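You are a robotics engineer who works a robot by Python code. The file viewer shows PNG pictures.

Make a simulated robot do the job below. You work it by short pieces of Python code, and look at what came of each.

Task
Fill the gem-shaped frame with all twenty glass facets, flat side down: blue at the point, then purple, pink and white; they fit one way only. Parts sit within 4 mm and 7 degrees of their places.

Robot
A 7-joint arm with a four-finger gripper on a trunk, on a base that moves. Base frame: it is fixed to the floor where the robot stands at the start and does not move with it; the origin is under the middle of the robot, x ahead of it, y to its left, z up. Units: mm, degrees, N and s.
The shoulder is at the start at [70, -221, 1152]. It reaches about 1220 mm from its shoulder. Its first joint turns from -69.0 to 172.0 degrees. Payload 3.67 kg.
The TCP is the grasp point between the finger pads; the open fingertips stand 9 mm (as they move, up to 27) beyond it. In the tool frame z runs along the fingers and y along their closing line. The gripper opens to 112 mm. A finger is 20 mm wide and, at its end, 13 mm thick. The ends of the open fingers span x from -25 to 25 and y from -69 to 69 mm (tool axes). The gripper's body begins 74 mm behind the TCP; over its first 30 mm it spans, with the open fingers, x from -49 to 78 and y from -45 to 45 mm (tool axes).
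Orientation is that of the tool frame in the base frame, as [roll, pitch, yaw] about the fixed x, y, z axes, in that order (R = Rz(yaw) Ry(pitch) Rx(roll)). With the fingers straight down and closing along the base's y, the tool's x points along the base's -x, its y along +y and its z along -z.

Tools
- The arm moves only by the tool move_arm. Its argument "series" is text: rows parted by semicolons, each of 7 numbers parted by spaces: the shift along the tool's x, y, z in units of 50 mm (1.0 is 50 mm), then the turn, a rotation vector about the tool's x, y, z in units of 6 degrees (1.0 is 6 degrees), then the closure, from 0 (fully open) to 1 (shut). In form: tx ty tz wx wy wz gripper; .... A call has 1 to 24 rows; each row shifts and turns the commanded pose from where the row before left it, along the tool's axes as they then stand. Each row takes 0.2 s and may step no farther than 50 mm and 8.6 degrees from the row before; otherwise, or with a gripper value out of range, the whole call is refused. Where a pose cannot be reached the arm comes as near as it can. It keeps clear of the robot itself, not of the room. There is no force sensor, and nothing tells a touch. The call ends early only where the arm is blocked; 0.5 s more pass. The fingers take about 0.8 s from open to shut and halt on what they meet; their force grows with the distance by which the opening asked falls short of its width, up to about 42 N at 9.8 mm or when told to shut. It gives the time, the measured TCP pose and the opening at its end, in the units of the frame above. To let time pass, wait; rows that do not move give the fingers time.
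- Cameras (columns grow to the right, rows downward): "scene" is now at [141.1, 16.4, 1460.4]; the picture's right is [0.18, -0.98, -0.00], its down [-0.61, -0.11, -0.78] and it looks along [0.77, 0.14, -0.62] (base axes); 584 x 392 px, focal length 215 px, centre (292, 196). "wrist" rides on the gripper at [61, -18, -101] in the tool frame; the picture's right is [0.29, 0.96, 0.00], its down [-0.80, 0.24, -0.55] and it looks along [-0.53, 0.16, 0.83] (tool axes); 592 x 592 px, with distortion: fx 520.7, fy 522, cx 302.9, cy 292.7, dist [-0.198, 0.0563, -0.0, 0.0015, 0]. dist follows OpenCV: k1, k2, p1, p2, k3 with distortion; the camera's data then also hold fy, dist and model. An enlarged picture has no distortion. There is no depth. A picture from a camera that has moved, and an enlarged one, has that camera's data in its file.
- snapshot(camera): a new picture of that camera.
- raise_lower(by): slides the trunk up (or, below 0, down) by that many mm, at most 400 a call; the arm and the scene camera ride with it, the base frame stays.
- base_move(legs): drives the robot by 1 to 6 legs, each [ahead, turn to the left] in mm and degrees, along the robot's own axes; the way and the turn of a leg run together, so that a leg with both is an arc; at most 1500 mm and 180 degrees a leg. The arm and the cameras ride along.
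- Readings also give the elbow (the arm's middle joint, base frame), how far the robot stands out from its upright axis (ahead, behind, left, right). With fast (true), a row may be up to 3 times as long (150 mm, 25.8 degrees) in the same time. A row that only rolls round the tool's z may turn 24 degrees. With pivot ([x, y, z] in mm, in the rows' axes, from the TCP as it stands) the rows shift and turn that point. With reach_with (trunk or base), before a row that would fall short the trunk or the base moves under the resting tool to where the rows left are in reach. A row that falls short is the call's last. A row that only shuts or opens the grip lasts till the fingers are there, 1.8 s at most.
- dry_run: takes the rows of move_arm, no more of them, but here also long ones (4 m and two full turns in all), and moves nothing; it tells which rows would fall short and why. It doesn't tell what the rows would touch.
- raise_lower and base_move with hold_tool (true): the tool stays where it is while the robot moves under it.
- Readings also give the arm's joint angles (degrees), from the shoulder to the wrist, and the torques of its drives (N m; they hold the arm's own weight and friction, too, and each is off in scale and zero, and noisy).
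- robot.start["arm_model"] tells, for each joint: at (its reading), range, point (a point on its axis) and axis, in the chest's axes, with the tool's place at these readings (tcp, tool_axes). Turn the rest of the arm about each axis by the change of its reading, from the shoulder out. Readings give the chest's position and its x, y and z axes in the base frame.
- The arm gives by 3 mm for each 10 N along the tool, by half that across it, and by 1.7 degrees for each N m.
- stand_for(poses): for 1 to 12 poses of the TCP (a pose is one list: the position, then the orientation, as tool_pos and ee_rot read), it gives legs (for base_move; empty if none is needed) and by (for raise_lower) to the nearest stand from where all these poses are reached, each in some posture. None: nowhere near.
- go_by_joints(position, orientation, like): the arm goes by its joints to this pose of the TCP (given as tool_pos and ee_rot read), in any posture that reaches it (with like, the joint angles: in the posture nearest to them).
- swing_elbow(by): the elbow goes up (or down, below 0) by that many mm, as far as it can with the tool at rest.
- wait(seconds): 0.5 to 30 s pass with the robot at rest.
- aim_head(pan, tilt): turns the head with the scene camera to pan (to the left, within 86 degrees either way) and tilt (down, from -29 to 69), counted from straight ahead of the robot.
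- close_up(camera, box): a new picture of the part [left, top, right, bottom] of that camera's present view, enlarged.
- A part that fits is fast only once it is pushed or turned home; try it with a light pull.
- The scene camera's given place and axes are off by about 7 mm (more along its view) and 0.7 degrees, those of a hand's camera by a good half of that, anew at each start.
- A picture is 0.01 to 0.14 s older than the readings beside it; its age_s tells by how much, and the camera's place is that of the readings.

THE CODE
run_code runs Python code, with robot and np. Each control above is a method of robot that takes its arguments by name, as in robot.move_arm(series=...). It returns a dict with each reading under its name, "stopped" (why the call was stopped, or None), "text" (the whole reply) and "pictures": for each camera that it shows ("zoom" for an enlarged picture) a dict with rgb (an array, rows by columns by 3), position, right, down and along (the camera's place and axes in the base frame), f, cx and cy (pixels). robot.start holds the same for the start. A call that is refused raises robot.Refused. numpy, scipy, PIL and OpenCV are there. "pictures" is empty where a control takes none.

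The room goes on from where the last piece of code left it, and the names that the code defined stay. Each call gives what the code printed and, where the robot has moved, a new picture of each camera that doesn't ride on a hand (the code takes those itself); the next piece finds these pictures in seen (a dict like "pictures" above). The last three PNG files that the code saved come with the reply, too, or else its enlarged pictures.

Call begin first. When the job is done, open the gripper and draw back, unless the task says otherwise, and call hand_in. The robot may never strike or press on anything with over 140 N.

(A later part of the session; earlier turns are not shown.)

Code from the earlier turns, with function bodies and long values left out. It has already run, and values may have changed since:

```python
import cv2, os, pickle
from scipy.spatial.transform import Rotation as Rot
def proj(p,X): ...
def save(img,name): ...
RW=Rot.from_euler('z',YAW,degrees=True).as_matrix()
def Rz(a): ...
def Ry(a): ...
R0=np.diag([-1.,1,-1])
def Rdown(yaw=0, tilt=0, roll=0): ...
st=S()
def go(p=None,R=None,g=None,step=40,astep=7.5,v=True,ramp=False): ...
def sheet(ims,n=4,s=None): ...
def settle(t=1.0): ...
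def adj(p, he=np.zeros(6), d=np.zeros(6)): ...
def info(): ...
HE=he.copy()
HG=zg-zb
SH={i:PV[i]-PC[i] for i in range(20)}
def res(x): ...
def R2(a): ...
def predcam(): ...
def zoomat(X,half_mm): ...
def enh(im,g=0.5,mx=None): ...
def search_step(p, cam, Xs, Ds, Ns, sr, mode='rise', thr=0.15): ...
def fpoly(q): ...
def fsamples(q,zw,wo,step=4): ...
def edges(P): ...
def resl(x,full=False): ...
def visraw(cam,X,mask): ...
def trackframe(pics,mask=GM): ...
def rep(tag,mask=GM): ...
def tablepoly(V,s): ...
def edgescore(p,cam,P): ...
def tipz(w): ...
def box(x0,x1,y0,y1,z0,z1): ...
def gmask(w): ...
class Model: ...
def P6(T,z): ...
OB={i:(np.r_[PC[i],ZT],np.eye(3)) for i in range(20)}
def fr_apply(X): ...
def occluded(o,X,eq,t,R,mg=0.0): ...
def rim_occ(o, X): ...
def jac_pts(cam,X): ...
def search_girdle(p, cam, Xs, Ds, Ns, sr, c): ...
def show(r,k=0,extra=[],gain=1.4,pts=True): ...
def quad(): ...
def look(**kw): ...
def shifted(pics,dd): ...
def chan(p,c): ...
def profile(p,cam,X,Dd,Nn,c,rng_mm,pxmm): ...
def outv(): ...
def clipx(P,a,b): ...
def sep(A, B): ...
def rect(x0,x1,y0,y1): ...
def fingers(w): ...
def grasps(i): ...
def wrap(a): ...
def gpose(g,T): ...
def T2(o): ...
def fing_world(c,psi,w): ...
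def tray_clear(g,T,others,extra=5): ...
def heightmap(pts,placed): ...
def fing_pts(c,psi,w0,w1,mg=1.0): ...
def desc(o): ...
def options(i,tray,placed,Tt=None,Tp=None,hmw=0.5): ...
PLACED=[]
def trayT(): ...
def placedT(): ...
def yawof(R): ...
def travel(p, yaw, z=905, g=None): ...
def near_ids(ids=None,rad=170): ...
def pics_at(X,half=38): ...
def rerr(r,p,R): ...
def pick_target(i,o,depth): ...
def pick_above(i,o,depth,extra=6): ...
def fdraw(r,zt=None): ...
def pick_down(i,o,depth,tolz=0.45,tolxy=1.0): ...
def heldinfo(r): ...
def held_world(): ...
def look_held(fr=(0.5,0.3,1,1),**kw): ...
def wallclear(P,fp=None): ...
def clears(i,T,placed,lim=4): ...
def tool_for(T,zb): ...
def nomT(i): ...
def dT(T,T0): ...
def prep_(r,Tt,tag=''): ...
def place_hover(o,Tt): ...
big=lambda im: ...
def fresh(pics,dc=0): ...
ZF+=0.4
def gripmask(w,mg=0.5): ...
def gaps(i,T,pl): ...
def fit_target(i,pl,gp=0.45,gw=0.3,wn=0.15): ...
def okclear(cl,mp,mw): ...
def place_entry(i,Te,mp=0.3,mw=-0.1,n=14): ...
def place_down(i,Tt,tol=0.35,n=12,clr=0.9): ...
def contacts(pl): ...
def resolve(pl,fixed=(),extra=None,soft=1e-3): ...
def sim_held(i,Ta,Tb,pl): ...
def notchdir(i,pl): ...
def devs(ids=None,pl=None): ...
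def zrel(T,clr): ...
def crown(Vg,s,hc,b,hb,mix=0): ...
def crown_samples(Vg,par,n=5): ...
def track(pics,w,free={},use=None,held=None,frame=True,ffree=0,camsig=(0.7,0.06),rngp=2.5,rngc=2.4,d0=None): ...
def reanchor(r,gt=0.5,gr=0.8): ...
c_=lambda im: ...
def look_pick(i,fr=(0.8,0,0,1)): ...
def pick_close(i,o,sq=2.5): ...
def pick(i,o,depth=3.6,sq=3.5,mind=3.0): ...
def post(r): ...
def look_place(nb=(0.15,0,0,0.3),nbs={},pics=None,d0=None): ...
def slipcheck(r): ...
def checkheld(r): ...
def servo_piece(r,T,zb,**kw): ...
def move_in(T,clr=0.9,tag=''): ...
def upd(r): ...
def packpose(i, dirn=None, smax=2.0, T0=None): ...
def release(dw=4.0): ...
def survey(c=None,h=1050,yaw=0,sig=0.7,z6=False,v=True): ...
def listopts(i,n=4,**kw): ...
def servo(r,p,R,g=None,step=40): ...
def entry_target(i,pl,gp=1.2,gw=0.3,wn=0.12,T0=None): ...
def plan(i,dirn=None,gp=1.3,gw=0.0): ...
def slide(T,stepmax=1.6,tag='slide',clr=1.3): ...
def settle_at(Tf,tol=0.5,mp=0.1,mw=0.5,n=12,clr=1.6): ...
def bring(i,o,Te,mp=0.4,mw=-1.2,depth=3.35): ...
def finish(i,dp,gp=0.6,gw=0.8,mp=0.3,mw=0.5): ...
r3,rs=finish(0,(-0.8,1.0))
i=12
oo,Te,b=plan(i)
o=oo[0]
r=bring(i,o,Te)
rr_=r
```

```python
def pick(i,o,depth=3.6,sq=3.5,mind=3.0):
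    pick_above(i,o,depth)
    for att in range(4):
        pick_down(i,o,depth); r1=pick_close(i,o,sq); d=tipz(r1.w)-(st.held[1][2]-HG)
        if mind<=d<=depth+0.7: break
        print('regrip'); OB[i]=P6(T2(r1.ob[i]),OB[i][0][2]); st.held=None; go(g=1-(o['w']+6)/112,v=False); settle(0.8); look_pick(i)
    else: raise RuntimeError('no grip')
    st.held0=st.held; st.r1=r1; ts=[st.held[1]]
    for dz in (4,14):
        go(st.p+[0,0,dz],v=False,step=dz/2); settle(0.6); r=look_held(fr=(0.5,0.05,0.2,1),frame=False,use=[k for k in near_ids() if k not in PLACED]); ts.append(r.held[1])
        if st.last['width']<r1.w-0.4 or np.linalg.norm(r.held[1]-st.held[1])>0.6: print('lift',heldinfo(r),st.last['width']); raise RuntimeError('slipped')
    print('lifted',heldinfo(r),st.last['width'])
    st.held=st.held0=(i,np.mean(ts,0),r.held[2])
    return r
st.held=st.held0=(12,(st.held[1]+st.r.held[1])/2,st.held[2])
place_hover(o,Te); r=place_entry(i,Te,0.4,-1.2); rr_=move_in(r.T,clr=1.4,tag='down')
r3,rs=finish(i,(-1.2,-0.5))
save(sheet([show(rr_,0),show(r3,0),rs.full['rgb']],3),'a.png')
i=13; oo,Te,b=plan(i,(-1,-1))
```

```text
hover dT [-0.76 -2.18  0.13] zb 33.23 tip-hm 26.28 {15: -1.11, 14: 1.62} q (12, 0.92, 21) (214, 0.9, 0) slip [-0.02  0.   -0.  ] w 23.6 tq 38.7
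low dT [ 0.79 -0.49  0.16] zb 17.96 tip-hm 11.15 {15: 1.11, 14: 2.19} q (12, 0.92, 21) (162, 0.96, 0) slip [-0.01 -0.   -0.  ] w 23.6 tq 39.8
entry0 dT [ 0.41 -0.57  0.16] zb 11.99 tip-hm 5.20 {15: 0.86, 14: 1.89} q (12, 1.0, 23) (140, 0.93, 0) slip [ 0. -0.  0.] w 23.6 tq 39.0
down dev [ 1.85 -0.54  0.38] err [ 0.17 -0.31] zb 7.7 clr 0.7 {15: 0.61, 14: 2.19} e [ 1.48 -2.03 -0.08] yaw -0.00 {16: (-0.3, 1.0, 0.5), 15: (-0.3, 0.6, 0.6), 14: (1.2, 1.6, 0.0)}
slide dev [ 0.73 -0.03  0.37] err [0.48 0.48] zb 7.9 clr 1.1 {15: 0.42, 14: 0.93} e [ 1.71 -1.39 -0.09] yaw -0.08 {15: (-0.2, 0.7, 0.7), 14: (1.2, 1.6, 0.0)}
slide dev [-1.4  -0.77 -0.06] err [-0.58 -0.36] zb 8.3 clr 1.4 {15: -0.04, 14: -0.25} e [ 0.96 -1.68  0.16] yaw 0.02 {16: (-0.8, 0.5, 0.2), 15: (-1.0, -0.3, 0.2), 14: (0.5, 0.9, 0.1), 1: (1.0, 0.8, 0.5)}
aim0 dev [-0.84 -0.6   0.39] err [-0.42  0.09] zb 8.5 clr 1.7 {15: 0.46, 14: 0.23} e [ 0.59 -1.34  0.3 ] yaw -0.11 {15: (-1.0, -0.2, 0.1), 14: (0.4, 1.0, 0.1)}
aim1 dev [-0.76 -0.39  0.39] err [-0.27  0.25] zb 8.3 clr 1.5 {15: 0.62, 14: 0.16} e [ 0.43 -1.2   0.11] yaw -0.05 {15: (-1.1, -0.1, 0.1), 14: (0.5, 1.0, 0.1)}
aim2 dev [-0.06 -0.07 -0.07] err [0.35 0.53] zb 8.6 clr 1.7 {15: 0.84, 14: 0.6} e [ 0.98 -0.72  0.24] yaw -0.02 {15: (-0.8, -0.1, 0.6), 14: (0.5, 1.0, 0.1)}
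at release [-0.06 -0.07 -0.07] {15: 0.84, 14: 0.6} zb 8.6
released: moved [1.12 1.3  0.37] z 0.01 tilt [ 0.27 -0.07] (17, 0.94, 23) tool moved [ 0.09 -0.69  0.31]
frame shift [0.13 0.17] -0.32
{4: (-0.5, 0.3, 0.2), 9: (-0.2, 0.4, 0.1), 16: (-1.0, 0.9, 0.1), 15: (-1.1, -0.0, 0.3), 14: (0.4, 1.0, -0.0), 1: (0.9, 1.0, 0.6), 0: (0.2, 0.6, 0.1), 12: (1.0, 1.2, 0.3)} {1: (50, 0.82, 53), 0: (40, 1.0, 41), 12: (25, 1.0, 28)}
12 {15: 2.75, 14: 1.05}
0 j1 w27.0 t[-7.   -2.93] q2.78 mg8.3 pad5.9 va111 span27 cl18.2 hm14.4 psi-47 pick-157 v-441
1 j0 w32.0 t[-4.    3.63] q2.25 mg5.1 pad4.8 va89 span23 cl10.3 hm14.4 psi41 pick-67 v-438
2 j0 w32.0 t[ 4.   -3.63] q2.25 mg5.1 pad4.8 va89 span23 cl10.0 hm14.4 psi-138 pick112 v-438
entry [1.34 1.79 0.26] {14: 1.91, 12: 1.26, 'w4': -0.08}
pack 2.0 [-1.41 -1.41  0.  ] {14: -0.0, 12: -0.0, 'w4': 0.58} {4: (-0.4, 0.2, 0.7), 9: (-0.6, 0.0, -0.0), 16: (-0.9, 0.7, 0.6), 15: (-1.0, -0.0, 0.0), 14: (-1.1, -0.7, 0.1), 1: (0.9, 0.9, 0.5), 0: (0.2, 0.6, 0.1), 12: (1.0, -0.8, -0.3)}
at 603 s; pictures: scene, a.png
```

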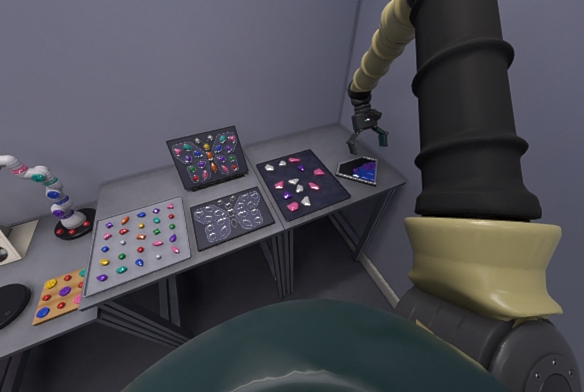

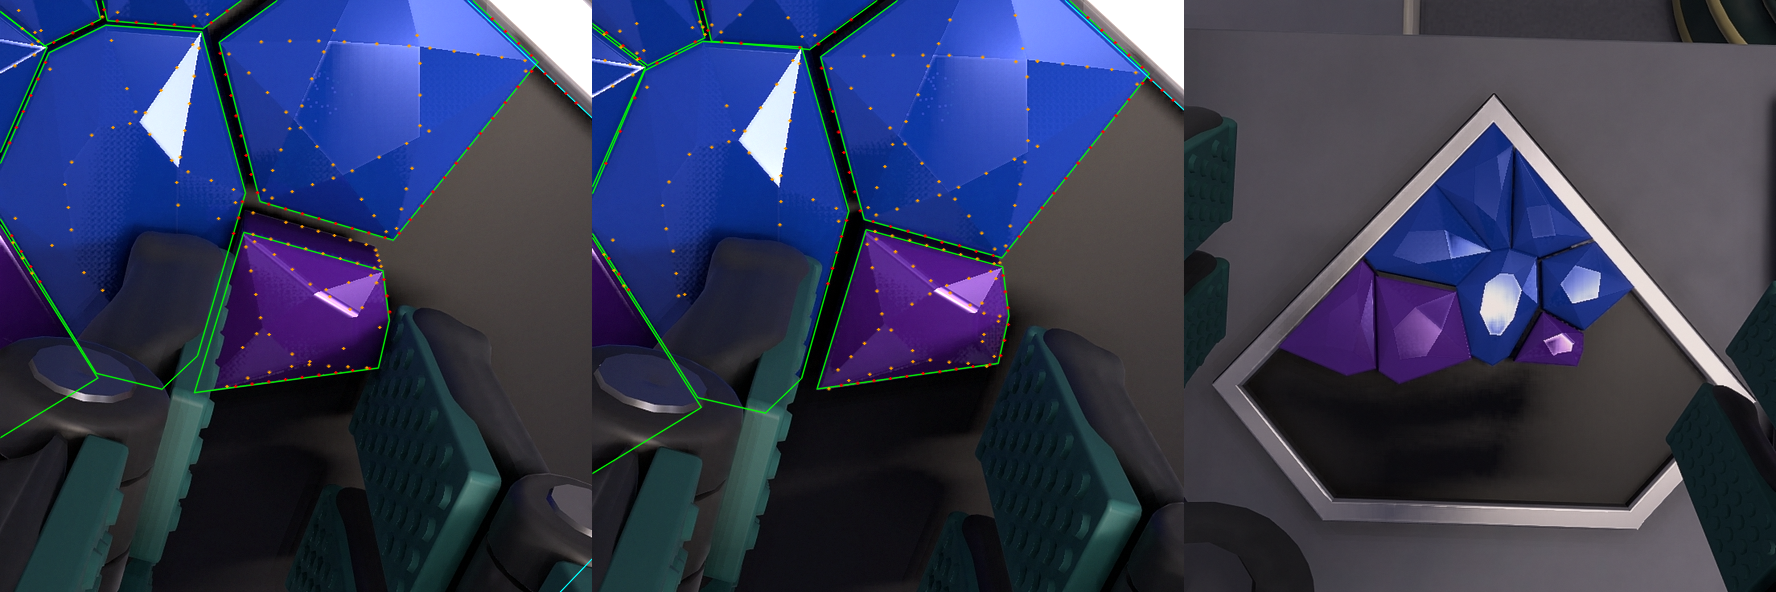

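```python
o=oo[0]; rr_=bring(i,o,Te)
r3,rs=finish(i,(-1.2,-1.2))
save(sheet([show(rr_,0),show(r3,0),rs.full['rgb']],3),'a.png')
i=7; oo,Te,b=plan(i,(-1,-1))
```

```text
above [-0.62  0.88  9.74] [-0.28 -0.02 -0.07] (21, 1.0, 35) 33.1
down 2 [-0.4   0.78  0.03] [0.01 0.42 0.18]
closed w 27.1 of 27.0 held t[ 7.25 -2.54 33.8 ] depth 3.06 tilt [-0.44 -0.15] q(17, 0.76, 30) moved [-0.8   0.53  0.  ]
lifted held t[ 7.27 -2.48 33.8 ] depth 3.06 tilt [-0.46 -0.14] q(17, 0.71, 32) 27.1
hover dT [-0.67 -1.18 -0.05] zb 33.60 tip-hm 26.92 {14: 0.77, 12: 0.06, 'w4': 0.38} q (17, 0.0, 13) (206, 0.79, 0) slip [ 0. -0.  0.] w 27.1 tq 39.5
low dT [-1.01 -0.34  0.47] zb 15.52 tip-hm 8.98 {14: 0.92, 12: 0.97, 'w4': -0.59} q (17, 0.06, 11) (160, 0.64, 0) slip [-0. -0.  0.] w 27.1 tq 39.3
entry0 dT [ 0.65 -0.42 -0.03] zb 12.79 tip-hm 6.25 {14: 2.24, 12: 0.85, 'w4': 0.67} q (17, 0.06, 14) (160, 0.64, 0) slip [0. 0. 0.] w 27.1 tq 39.7
down dev [1.76 0.69 0.24] err [-0.22 -0.68] zb 8.5 clr 1.9 {14: 1.69, 12: 0.16, 'w4': 1.03} e [ 0.1  -1.55  0.22] yaw -0.01 {16: (-1.0, 0.4, -0.2), 14: (0.4, 1.0, -0.0), 12: (1.0, 1.2, 0.3)}
slip [ 1.82 -0.33  1.82] (17, 0.88, 23) 27.1
Traceback (most recent call last):
  File "code70", line 2, in <module>
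    o=oo[0]; rr_=bring(i,o,Te)
                 ~~~~~^^^^^^^^
  File "code66", line 16, in bring
    pick(i,o,depth,mind=2.85); place_hover(o,Te); r=place_entry(i,Te,mp,mw); return move_in(r.T,clr=1.4,tag='down')
                                                                                    ~~~~~~~^^^^^^^^^^^^^^^^^^^^^^^^
  File "code59", line 50, in move_in
    checkheld(r); return r
    ~~~~~~~~~^^^
  File "code59", line 38, in checkheld
    if np.linalg.norm(s_[:2])>0.7 or abs(s_[2])>1.5 or abs(r.w-st.r1.w)>0.35: print('slip',s_,q,r.w); raise RuntimeError('piece moved in grip')
                                                                                                      ^^^^^^^^^^^^^^^^^^^^^^^^^^^^^^^^^^^^^^^^^
RuntimeError: piece moved in grip
at 630 s; pictures: scene, 1863_zoom.png, 1864_zoom.png, 1865_zoom.png
```

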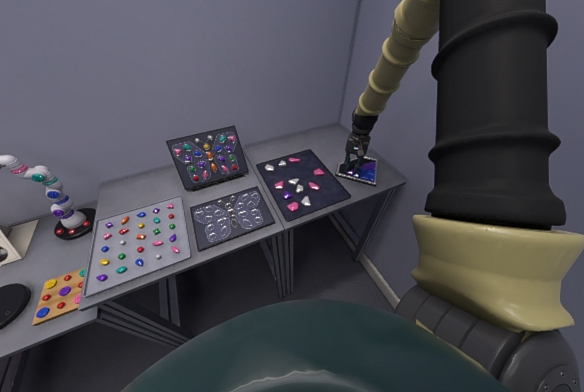

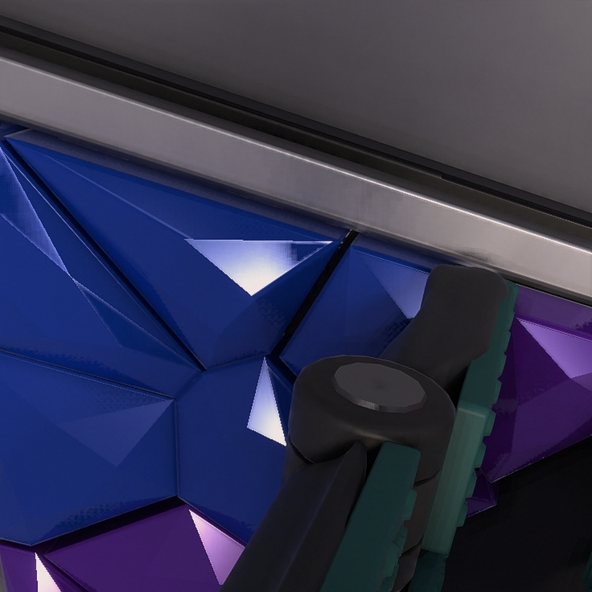

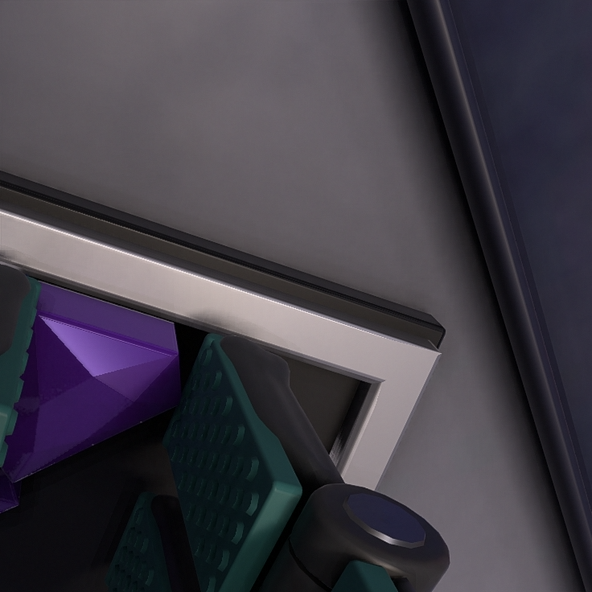

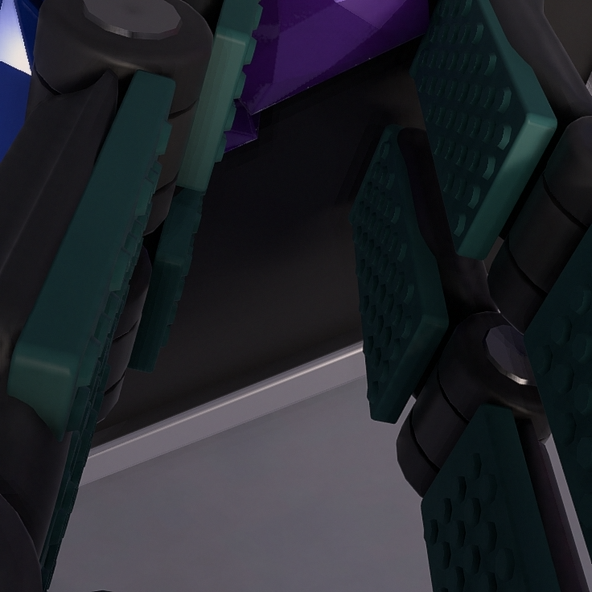

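```python
go(st.p+[0,0,7],v=False,step=3.5); settle(0.7)
def refit_held(v=True):
    i=st.held[0]; pics=[zoomat(held_world(),28)]; best=None; h0=st.held
    for tx in (0,-4,4,-8,8):
        Rr=Ry(tx); c=h0[1]+h0[2]@[0,0,9.5]; h=(i,c+Rr@(h0[1]-c),Rr@h0[2])
        for rep_ in range(2):
            q=track(pics,st.last['width'],free={i:(1.0,0.7,3,2)},use=[],held=h,frame=False,rngc=0,rngp=3); h=q.held
        sc=q.q[i][0]*q.q[i][1]+q.q[i][2]+0.5*sum(len(m[3]) for m in q.M if m[6]==0.4)
        if v: print(tx,heldinfo(q),sc,np.degrees(Rot.from_matrix(h[2]@h0[2].T).as_rotvec()))
        if best is None or sc>best[0]: best=(sc,q)
    return best[1]
q=refit_held(); print(st.held0[1])
c_=lambda im: cv2.resize(im,(880,880),interpolation=cv2.INTER_CUBIC)
save(sheet([c_(enh(q.pics[0]['rgb'],0.7)),c_(show(q,0,gain=1.8)),c_(enh(st.r1.pics[0]['rgb'],0.7)),c_(show(st.r1,0,gain=1.8))],2),'a.png')
```

```text
0 held t[ 9.64 -2.93 33.98] depth 2.88 tilt [-4.32  0.74] q(17, 0.82, 37) 57.44 [0.91 3.86 0.66]
-4 held t[ 8.24 -2.33 33.84] depth 3.02 tilt [ 1.38 -1.58] q(17, 0.24, 22) 28.08 [-1.45 -1.83  0.48]
4 held t[ 9.56 -2.57 34.47] depth 2.39 tilt [-4.89 -0.43] q(17, 0.76, 38) 57.92 [-0.29  4.44  0.09]
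-8 held t[ 7.07 -2.29 33.77] depth 3.09 tilt [ 6.11 -1.45] q(17, 0.18, 21) 24.56 [-1.36 -6.56  1.12]
8 held t[10.11 -2.74 34.22] depth 2.65 tilt [-6.53  0.26] q(17, 0.94, 37) 57.98 [ 0.39  6.09 -0.16]
[ 7.26 -2.52 33.8 ]
at 632 s; pictures: scene, a.png
```

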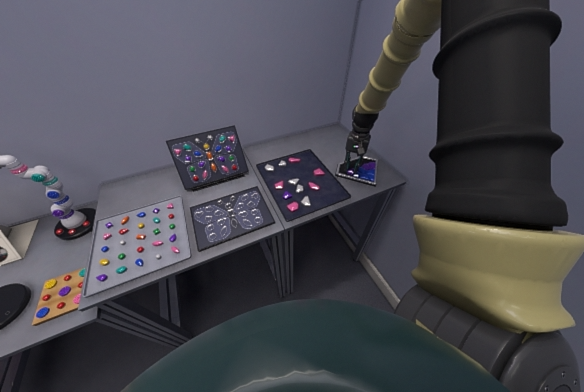

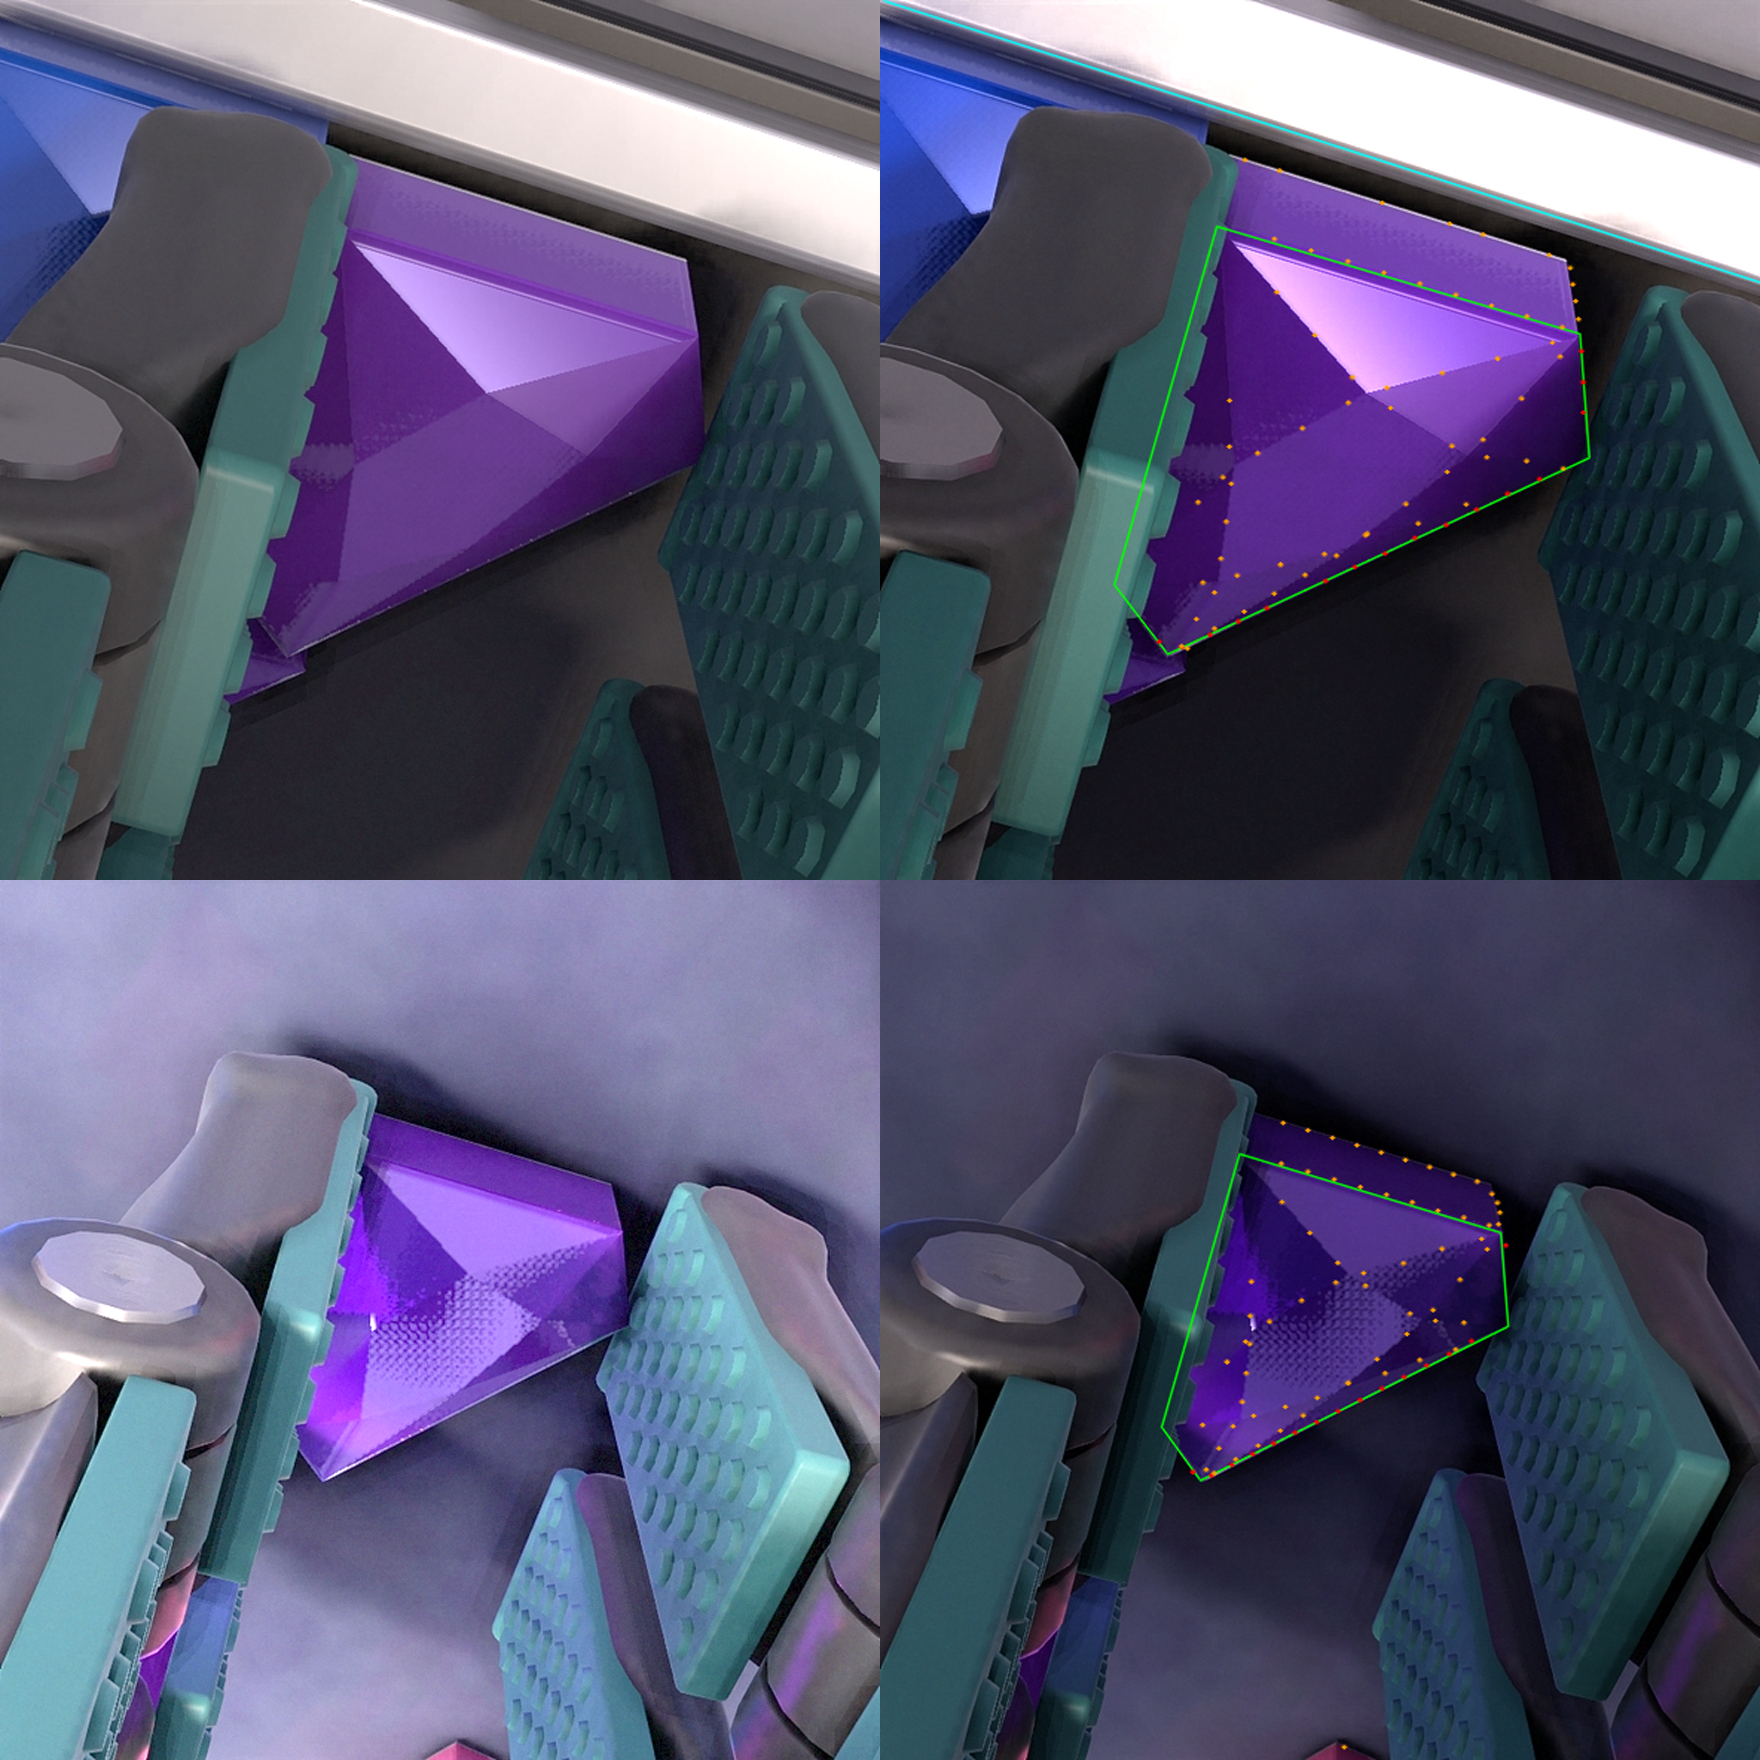

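```python
st.held=st.held0=q.held; r=look_place(); Tn=np.r_[805,-462,r.T[2]]
p,R=tool_for(Tn,0); print(np.degrees(Rot.from_matrix(R@Rdown(yawof(R)).T).as_rotvec()))
# keep the tool upright: aim with the level version of the held pose
c=st.held[1]+st.held[2]@[0,0,5.5]; a=np.degrees(np.arctan2((R0@st.held[2])[1,0],(R0@st.held[2])[0,0])); Rl=R0@Rz(a); lev=(13,c-Rl@[0,0,5.5],Rl); tru=st.held
def tf(T,zb):
    st.held=lev; out=tool_for(T,zb); st.held=tru; return out
p,R=tf(Tn,0); print(heightmap(fing_pts(p[:2],yawof(R),27,34,2),placedT()).max(),clears(13,Tn,placedT(),10))
servo(r,*tf(Tn,16),step=10); r=look_place(); servo(r,*tf(Tn,6),step=5); r=look_place(); print(r.zb,r.tip,r.q)
servo(r,*tf(Tn,1.6)); r=look_place(); print(r.zb,r.tip,r.q)
go(g=1-33.5/112,v=False); settle(0.8); OB[13]=P6(r.T,ZF); st.held=None
def look_pick(i,fr=(0.8,0,0,1)):
    inf=OB[i][0][1]<-385
    r=track(pics_at(OB[i][0]+[0,0,8]),st.last['width'],free={i:fr},use=[k for k in near_ids() if k==i or (k in PLACED)==inf],frame=inf,rngp=3.5 if fr[0]>1 else 2.5); OB[i]=r.ob[i]; st.r=r; return r
r=look_pick(13,(2,0,0,3)); print(OB[13][0],r.q)
save(sheet([show(r,0),show(r,2)],2),'a.png')
```

```text
[-4.74 -4.51  0.01]
6.0 {}
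4.575922960686171 12.770430563195987 {'F': (83, 0.69, 0), 0: (2, 0.5, 5), 1: (11, 1.0, 22), 12: (21, 0.57, 31), 14: (11, 1.0, 4), 15: (23, 0.96, 7), 16: (0, 0.0, 0), 13: (17, 0.76, 39)}
2.074991417204842 10.303462285972842 {'F': (84, 0.61, 0), 0: (1, 1.0, 2), 1: (9, 1.0, 24), 12: (21, 0.71, 31), 14: (10, 1.0, 3), 15: (17, 0.88, 11), 13: (17, 0.76, 36)}
[ 806.62 -463.33  810.76] {'F': (92, 0.6, 0), 0: (1, 1.0, 4), 1: (9, 1.0, 23), 12: (21, 0.71, 29), 13: (21, 0.95, 33), 14: (10, 1.0, 3), 15: (16, 1.0, 23)}
at 639 s; pictures: scene, a.png
```

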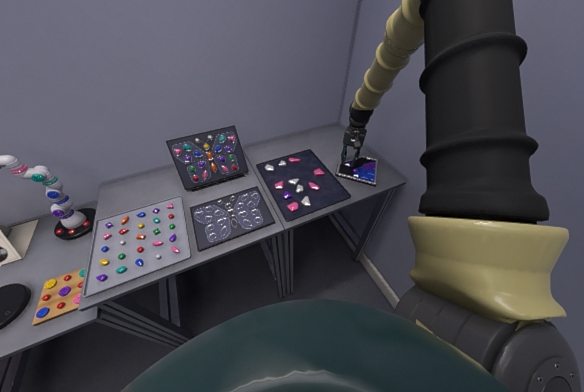

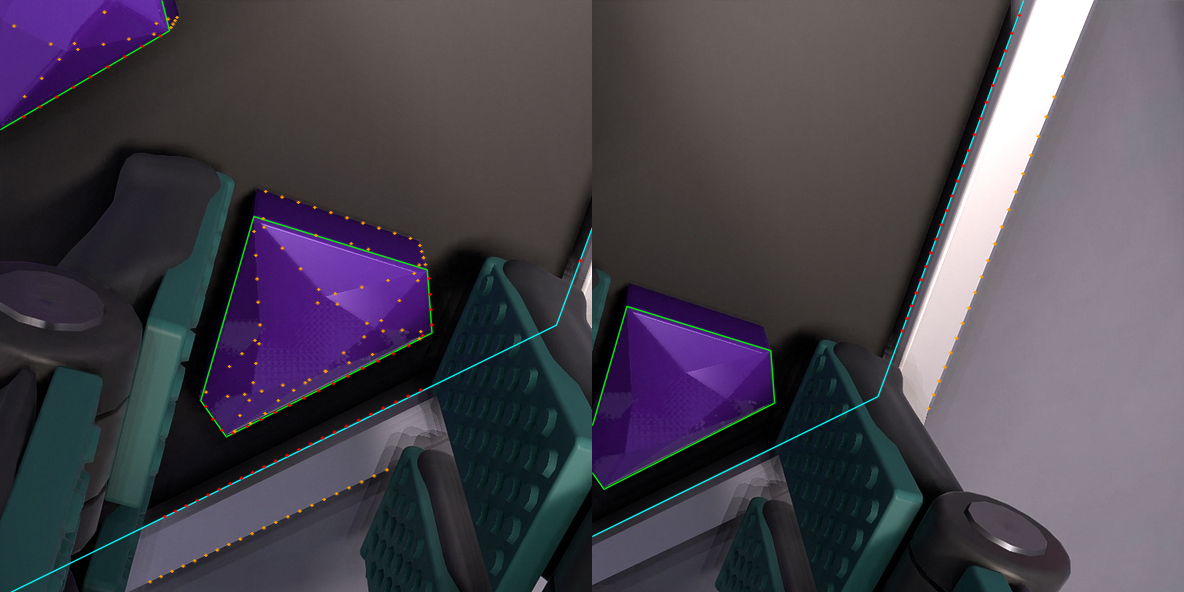

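```python
def pick_close(i,o,sq=2.5):
    go(g=1-(o['w']-sq)/112,v=False); rr=settle(1.0); inf=OB[i][0][1]<-385
    r=track(pics_at(OB[i][0]+[0,0,8]),rr['width'],free={i:(1.5,0.05,0.2,2)},use=[k for k in near_ids() if k==i or (k in PLACED)==inf],frame=inf); t,R=r.ob[i]
    st.held=(i,r.tR.T@(t-r.tp),r.tR.T@R); r.held=st.held; print('closed w',rr['width'],'of %.1f'%o['w'],heldinfo(r),'moved',t-OB[i][0]); st.r=r; return r
def pick(i,o,depth=3.6,sq=4.0,mind=3.0,above=True):
    if above: pick_above(i,o,depth)
    for att in range(5):
        pick_down(i,o,depth); r1=pick_close(i,o,sq); d=tipz(r1.w)-(st.held[1][2]-HG)
        if mind<=d<=depth+0.6: break
        print('regrip'); OB[i]=P6(T2(r1.ob[i]),OB[i][0][2]); st.held=None; go(g=1-(o['w']+6)/112,v=False); settle(0.8); look_pick(i)
    else: raise RuntimeError('no grip')
    st.held0=st.held; st.r1=r1; ts=[st.held[1]]
    for dz in (4,14):
        go(st.p+[0,0,dz],v=False,step=dz/2); settle(0.6); r=look_held(fr=(0.5,0.05,0.2,1),frame=False,use=[]); ts.append(r.held[1])
        if st.last['width']<r1.w-0.4 or np.linalg.norm(r.held[1]-st.held[1])>0.6: print('lift',heldinfo(r),st.last['width']); raise RuntimeError('slipped')
    print('lifted',heldinfo(r),st.last['width'])
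    st.held=st.held0=(i,np.mean(ts,0),r.held[2])
    return r
def place_hover(o,Tt,z=905):
    p,R=tool_for(Tt,32); travel(p,o['psi']+wrap(yawof(R)-o['psi']),z=z); settle(0.8); r=look_place(); print('slip',*slipcheck(r)); checkheld(r)
    servo_piece(r,Tt,19); r=look_place(); prep_(r,Tt,'low'); return r
def bring(i,o,Te,mp=0.4,mw=-1.2,depth=3.7):
    pick(i,o,depth,mind=3.3); place_hover(o,Te); r=place_entry(i,Te,mp,mw); return move_in(r.T,clr=1.4,tag='down')
o=dict(o); o['t']=np.array([-4.5,o['t'][1]])
pick(13,o,3.7,mind=3.3,above=False); place_hover(o,Te,z=875); r=place_entry(i,Te,0.4,-1.2); rr_=move_in(r.T,clr=1.4,tag='down')
r3,rs=finish(i,(-1.2,-1.2))
save(sheet([show(rr_,0),show(r3,0),rs.full['rgb']],3),'a.png')
i=7; oo,Te,b=plan(i,(-1,-1))
```

```text
down 4 [-0.59 -0.22  0.2 ] [-0.23  0.34 -0.43]
closed w 26.8 of 27.0 held t[ 4.51 -2.28 33.53] depth 3.34 tilt [ 0.13 -0.46] q(16, 0.94, 27) moved [-0.26  0.44  0.  ]
lifted held t[ 4.6  -2.52 33.53] depth 3.34 tilt [ 0.09 -0.45] q(17, 0.94, 39) 26.8
slip [ 0.04 -0.04 -0.23] (16, 0.88, 39)
low dT [-0.53 -0.22  0.11] zb 18.69 tip-hm 11.79 {14: 1.49, 12: 1.05, 'w4': -0.29} q (16, 0.88, 35) (158, 0.7, 0) slip [ 0.02 -0.01  0.  ] w 26.8 tq 39.3
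entry0 dT [0.17 0.25 0.11] zb 12.32 tip-hm 5.39 {14: 2.3, 12: 1.53, 'w4': -0.18} q (16, 0.69, 37) (155, 0.64, 0) slip [ 0.02 -0.01  0.  ] w 26.8 tq 39.8
down dev [1.8  2.05 0.34] err [0.29 0.02] zb 8.3 clr 1.3 {14: 2.5, 12: 1.57, 'w4': 0.01} e [ 0.29 -0.94  1.19] yaw -0.08 {4: (-0.4, 0.2, 0.5), 15: (-1.0, -0.0, -0.0), 14: (0.4, 1.0, -0.0), 12: (1.0, 1.2, 0.3)}
slide dev [1.28 1.43 0.35] err [0.57 0.55] zb 7.3 clr 0.4 {14: 1.73, 12: 0.98, 'w4': 0.14} e [ 0.88 -0.34  0.29] yaw -0.05 {14: (0.4, 1.0, -0.0), 12: (1.0, 1.2, 0.3)}
slide dev [-0.45 -0.03  0.35] err [-0.63 -0.29] zb 7.8 clr 0.9 {14: 0.29, 12: 0.11, 'w4': 0.1} e [ 0.14 -0.75  0.08] yaw -0.04 {14: (0.0, 0.5, 0.4), 12: (1.0, 0.6, 0.0)}
slide dev [-1.24 -1.38 -0.18] err [-0.04 -0.18] zb 7.8 clr 0.8 {14: -0.21, 12: -0.1, 'w4': 0.69} e [ 0.24 -0.94 -0.21] yaw 0.04 {9: (-0.5, 0.0, 0.1), 14: (-0.9, -0.5, -0.1), 12: (1.0, -0.8, -0.2)}
aim0 dev [-1.34 -1.19 -0.15] err [-0.85 -0.37] zb 8.6 clr 1.6 {14: -0.03, 12: 0.15, 'w4': 0.49} e [-0.5  -1.29  0.03] yaw -0.04 {4: (-0.7, 0.2, 0.4), 14: (-0.9, -0.5, -0.1), 12: (1.0, -0.8, -0.2)}
aim1 dev [-0.09  0.03  0.35] err [0.4  0.84] zb 8.9 clr 2.0 {14: 1.6, 12: 1.48, 'w4': 0.29} e [-0.02 -0.2   0.45] yaw -0.03 {4: (-0.8, 0.2, 0.2), 14: (-0.9, -0.5, -0.1), 12: (1.0, -0.8, -0.2)}
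aim2 dev [-0.85 -1.76 -0.17] err [-0.36 -0.95] zb 8.7 clr 1.8 {14: -0.1, 12: -0.05, 'w4': 1.24} e [-0.22 -1.3   0.5 ] yaw 0.01 {4: (-0.8, 0.2, 0.1), 14: (-0.9, -0.5, -0.1), 12: (1.0, -1.2, -0.2)}
aim3 dev [-0.18 -1.4  -0.15] err [ 0.38 -0.35] zb 9.0 clr 2.1 {14: 0.68, 12: 0.37, 'w4': 1.41} e [ 0.33 -1.56  0.9 ] yaw -0.02 {4: (-0.8, 0.2, 0.1), 14: (-0.9, -0.5, -0.1), 12: (1.0, -1.2, -0.2)}
at release [-0.18 -1.4  -0.15] {14: 0.68, 12: 0.37, 'w4': 1.41} zb 9.0
released: moved [-0.24 -0.5   0.5 ] z 0.04 tilt [-0.77 -0.21] (20, 0.9, 39) tool moved [ 0.06  0.19 -0.2 ]
frame shift [-0.42 -0.21] -0.35
{4: (-0.4, 0.2, 0.1), 9: (-0.6, -0.1, 0.2), 16: (-1.0, 0.8, 0.1), 15: (-1.0, -0.1, 0.3), 14: (-1.2, -0.7, 0.1), 1: (0.9, 0.9, 0.6), 0: (0.2, 0.5, 0.1), 12: (0.6, -1.5, 0.6), 13: (-0.9, -1.9, -0.0)} {0: (40, 1.0, 45), 12: (25, 0.88, 29), 13: (28, 1.0, 51)}
13 {14: 0.08, 12: 0.2, 'w4': 1.28}
0 j1 w30.9 t[ 7.   -2.84] q2.80 mg12.8 pad5.3 va107 span32 cl10.1 hm14.4 psi-90 pick16 v-434
1 j0 w32.2 t[20.    2.93] q2.81 mg7.0 pad7.0 va128 span20 cl10.0 hm14.4 psi-14 pick93 v-439
entry [0. 0. 0.] {12: 1.85, 13: 1.58}
pack 2.0 [-1.41 -1.41  0.  ] {12: 0.04, 13: 0.19} {4: (-0.4, 0.2, 0.4), 9: (-0.6, -0.1, 0.2), 16: (-0.9, 0.7, 0.4), 15: (-1.0, -0.1, 0.3), 14: (-1.2, -0.7, 0.2), 1: (0.9, 0.9, 0.6), 0: (0.2, 0.5, 0.1), 12: (0.6, -1.5, 0.6), 13: (-0.9, -1.9, -0.0)}
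at 669 s; pictures: scene, a.png
```

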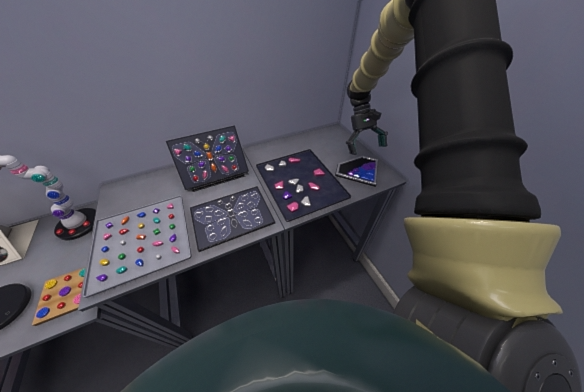

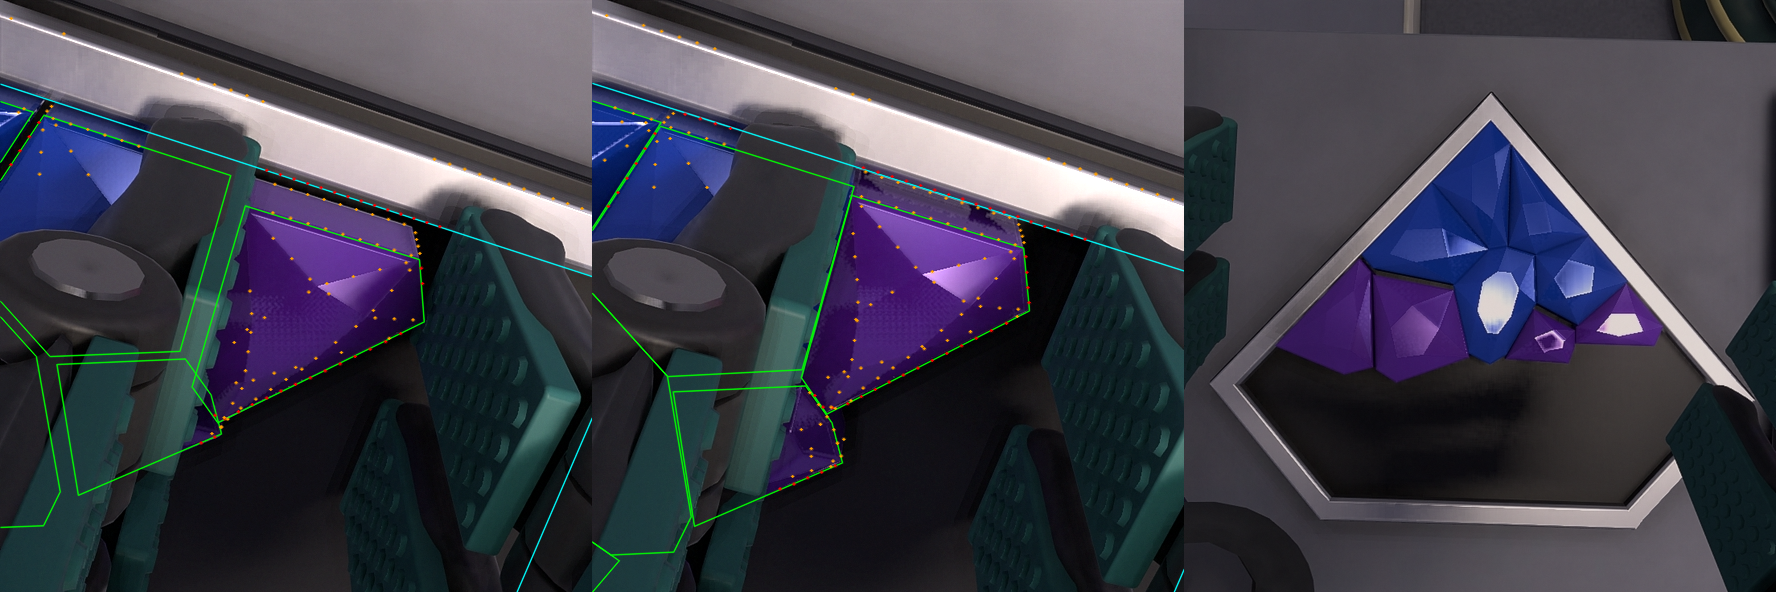

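```python
o=oo[0]; rr_=bring(i,o,Te)
r3,rs=finish(i,(-1.2,-1.8),gp=0.5)
save(sheet([show(rr_,0),show(r3,0),rs.full['rgb']],3),'a.png')
i=11; oo,Te,b=plan(i,(0,1),gw=0.8)
```

```text
above [-0.14 -0.17 11.69] [-0.07  0.2   0.36] (22, 0.82, 35) 36.4
down 2 [0.12 0.4  0.28] [0.04 0.21 0.23]
closed w 30.7 of 30.9 held t[-6.91 -2.5  33.16] depth 3.59 tilt [-0.12  0.04] q(17, 0.82, 31) moved [-0.31  0.5  -0.  ]
lifted held t[-6.91 -2.5  33.17] depth 3.58 tilt [-0.17  0.06] q(17, 0.76, 37) 30.7
slip [ 0.41 -0.01 -0.24] (17, 0.88, 42)
low dT [ 0.15 -0.8  -0.17] zb 18.84 tip-hm 11.67 {12: 1.14, 13: 1.7} q (17, 0.24, 19) (211, 0.85, 0) slip [0. 0. 0.] w 30.7 tq 42.6
entry0 dT [-0.06 -0.41 -0.16] zb 12.40 tip-hm 5.23 {12: 1.43, 13: 1.49} q (17, 0.12, 15) (201, 0.82, 0) slip [-0. -0.  0.] w 30.7 tq 42.4
down dev [-0.31 -0.64 -0.16] err [-0.25 -0.23] zb 8.0 clr 0.9 {12: 1.24, 13: 1.26} e [ 0.62 -1.76  0.18] yaw 0.01 {16: (-0.9, 0.7, 0.4), 12: (0.6, -1.5, 0.6), 13: (-0.9, -1.9, -0.0)}
slide dev [-1.42 -1.9   0.36] err [-0.22 -0.1 ] zb 7.8 clr 0.7 {12: 0.14, 13: 0.1} e [ 0.51 -1.57 -0.35] yaw -0.06 {12: (0.5, -1.9, 0.2), 13: (-0.9, -1.9, -0.0)}
aim0 dev [-1.44 -0.83 -0.15] err [-0.33  0.64] zb 8.6 clr 1.5 {12: 0.87, 13: 0.14} e [ 0.34 -0.81 -0.24] yaw -0.02 {12: (0.5, -1.9, 0.2), 13: (-0.9, -1.9, -0.0)}
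aim1 dev [-1.18 -1.37 -0.16] err [-0.07  0.11] zb 8.9 clr 1.8 {12: 0.45, 13: 0.41} e [ 0.44 -0.81  0.04] yaw -0.03 {12: (0.5, -1.9, 0.2), 13: (-0.9, -1.9, -0.0)}
at release [-1.18 -1.37 -0.16] {12: 0.45, 13: 0.41} zb 8.9
released: moved [ 1.27 -0.21 -3.27] z 0.0 tilt [-0.52 -0.6 ] (22, 0.82, 33) tool moved [-0.03  0.26 -0.22]
frame shift [ 0.07 -0.3 ] -0.35
{4: (-0.5, 0.1, 0.0), 9: (-0.7, -0.1, 0.2), 16: (-1.1, 0.7, 0.1), 15: (-1.2, -0.5, 0.0), 14: (-1.2, -0.8, 0.1), 1: (0.9, 0.6, 0.3), 0: (0.2, 0.5, 0.1), 12: (0.5, -2.3, -0.2), 13: (-1.0, -2.1, -0.0), 7: (-0.1, -1.4, -4.1)} {12: (25, 0.88, 29), 13: (28, 1.0, 51), 7: (18, 0.89, 46)}
7 {12: 1.35, 13: 0.57}
0 j3 w32.2 t[-16.    -2.49] q2.80 mg12.7 pad7.3 va110 span33 cl8.3 hm14.4 psi-138 pick-25 v-427
1 j0 w33.2 t[-15.    -3.29] q2.61 mg7.4 pad7.4 va96 span20 cl34.7 hm14.4 psi-14 pick98 v-415
entry [ 0.42 -0.19 -0.96] {13: 3.21, 7: 1.02, 'w3': 0.12, 'w4': 0.37}
pack -0.0 [0. 0. 0.] {13: 2.92, 7: 0.85, 'w3': 0.46, 'w4': 0.34} {4: (-0.5, 0.1, 0.2), 9: (-0.7, -0.1, 0.1), 16: (-1.1, 0.5, 0.2), 15: (-1.1, -0.5, -0.0), 14: (-1.2, -0.8, 0.2), 1: (0.9, 0.6, 0.2), 0: (0.2, 0.5, 0.1), 12: (0.6, -2.2, 0.0), 13: (-1.0, -2.0, 0.0), 7: (-0.1, -1.4, -4.1)}
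at 706 s; pictures: scene, a.png
```

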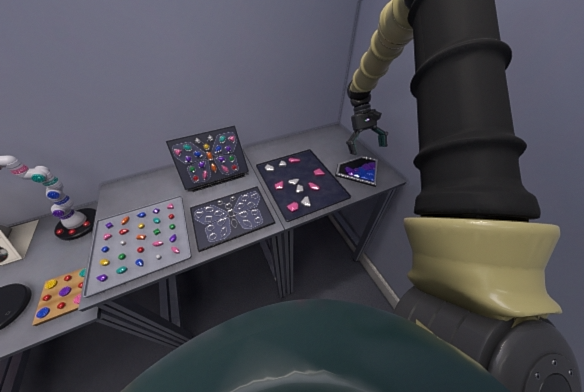

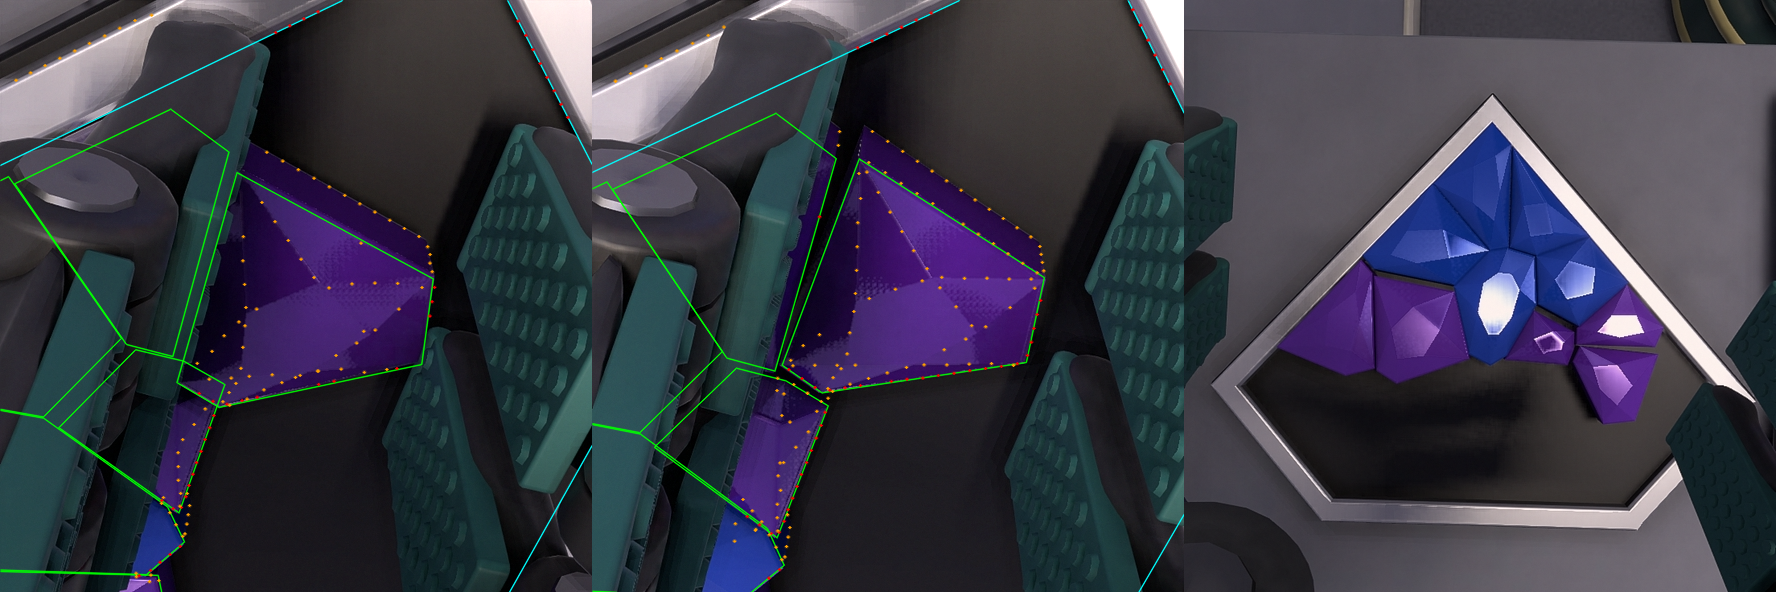

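```python
def travel(p,yaw,z=905,g=None):
    p=np.array(p,float); y0=st.yaw+wrap(yawof(st.R)-st.yaw); sp,asp=(14,3.5) if st.held is not None else (30,7)
    if st.p[2]<z-1: go([st.p[0],st.p[1],z],v=False,step=min(sp,20))
    a=st.p.copy(); b=np.r_[p[:2],max(z,p[2])]; n=int(max(1,np.ceil(abs(yaw-y0)/50)))
    if abs(yaw-y0)>25 and min(a[1],b[1])<-520:
        if a[1]<-520: go([a[0],-515,a[2]],v=False,step=sp); a=st.p.copy()
        b2=b.copy(); b2[1]=max(b2[1],-515)
    else: b2=b
    for k in range(1,n+1):
        go(a+(b2-a)*k/n,Rdown(y0+(yaw-y0)*k/n),g=g,v=False,step=sp,astep=asp)
        el=RW.T@np.array(st.last['elbow'])
        if el[1]<-430: print('elbow out',el); st.last=robot.swing_elbow(by=80)
    if np.linalg.norm(b2-b)>0.1: go(b,v=False,step=min(sp,20))
    st.yaw=yaw
    if p[2]<b[2]-0.5: go(p,v=False,step=min(sp,20))
def rehold(r):
    # allow for a small pitch about the closing line
    i=st.held[0]; h0=st.held; out=[]
    for tx in np.arange(-3,3.01,0.5):
        Rr=Ry(tx); c=h0[1]+h0[2]@[0,0,9.5]; c=np.array([st.vx,c[1],c[2]]); h=(i,c+Rr@(h0[1]-c),Rr@h0[2])
        q=track(r.pics[:1],r.w,free={i:(0.08,0.05,0.1,0.15)},use=[],held=h,frame=False,rngc=0)
        nb=sum((abs(((proj(adj(m[0],HE,q.d),m[2]@q.ob[i][1].T+q.ob[i][0])-m[3])*m[4]).sum(1))<0.15*m[5]).sum()*m[6] for m in q.M if len(m[2]))
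        out.append((nb-abs(tx)*0.7,tx,q.held))
    best=max(out,key=lambda x:x[0]); print('pitch',best[1],[round(x[0]) for x in out]); return best
def place_hover(o,Tt,z=905):
    P=SH[o['i']]@R2(o['a']).T+o['t']; k=P[:,1].argmin() if o['flip'] else P[:,1].argmax(); st.vx=-P[k,0]
    p,R=tool_for(Tt,32); travel(p,o['psi']+wrap(yawof(R)-o['psi']),z=z); settle(0.8); r=look_place(); s_,q=slipcheck(r); print('slip',s_,q); checkheld(r)
    if np.linalg.norm(s_[:2])>0.22: st.held=st.held0=rehold(r)[2]; r=look_place(pics=r.pics,d0=r.d)
    servo_piece(r,Tt,19); r=look_place(); prep_(r,Tt,'low'); return r
Te=entry_target(i,placedT(),1.5,-0.5); print(dT(Te,nomT(i)),clears(i,Te,placedT()))
o=oo[0]; rr_=bring(i,o,Te,mw=-2)
r=slide(nomT(i)+[0,-1.2,0]); print(devs([7,12,13]))
save(sheet([show(r,k) for k in range(4)],2),'a.png')
```

```text
[ 0.21  0.61 -0.47] {13: 3.74, 7: 1.61, 'w3': -0.23, 'w4': -0.17}
above [0.97 1.15 9.1 ] [0.1  0.27 0.13] (26, 0.96, 40) 38.4
down 2 [-0.06 -0.33  0.11] [ 0.21  0.41 -0.03]
closed w 31.9 of 32.2 held t[15.93 -1.98 33.14] depth 3.57 tilt [ 0.5  -0.03] q(21, 0.95, 40) moved [0.11 0.03 0.01]
lifted held t[16.06 -2.1  33.14] depth 3.56 tilt [ 0.46 -0.04] q(21, 1.0, 47) 31.9
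slip [ 0.23 -0.08  0.07] (21, 0.9, 38)
pitch 0.5 [24, 27, 28, 33, 34, 36, 39, 42, 42, 37, 34, 28, 26]
low dT [ 0.22 -0.98  0.3 ] zb 18.43 tip-hm 11.30 {13: 2.92, 7: 0.71, 'w3': 0.41, 'w4': 0.84} q (21, 0.86, 52) (183, 0.95, 0) slip [ 0.01 -0.01  0.  ] w 31.9 tq 44.1
entry1 dT [-0.63 -0.08  0.31] zb 12.18 tip-hm 5.09 {13: 3.42, 7: 1.37, 'w3': 0.32, 'w4': -0.39} q (21, 0.95, 52) (170, 0.98, 0) slip [ 0.01 -0.01  0.  ] w 31.9 tq 43.4
down dev [-0.65  1.12 -0.12] err [-0.22  0.6 ] zb 9.1 clr 2.0 {13: 3.91, 7: 2.08, 'w3': 0.03, 'w4': -0.97} e [ 0.79 -1.46 -0.52] yaw -0.07 {16: (-1.3, 0.1, -0.0), 13: (-1.1, -2.2, -0.1), 7: (-0.1, -1.4, -4.1)}
slide dev [-0.71 -0.24 -0.17] err [-0.5   0.18] zb 8.5 clr 1.4 {13: 2.66, 7: 0.71, 'w3': 1.08, 'w4': -0.01} e [ 0.27 -1.38 -0.48] yaw 0.02 {9: (-1.1, -0.8, 0.4), 16: (-1.3, 0.1, -0.0), 13: (-1.1, -2.2, -0.0), 7: (-0.1, -1.4, -4.1)}
slide dev [-0.63 -0.52  0.33] err [-0.63  0.68] zb 8.0 clr 0.9 {13: 2.27, 7: 0.32, 'w3': 1.2, 'w4': 0.23} e [-0.16 -0.9  -0.96] yaw -0.01 {16: (-1.3, 0.2, 0.0), 13: (-1.2, -2.2, 0.0), 7: (-0.1, -1.4, -4.1)}
{7: (-0.1, -1.4, -4.1), 12: (0.5, -2.3, -0.2), 13: (-1.2, -2.2, 0.0)}
at 737 s; pictures: scene, a.png
```

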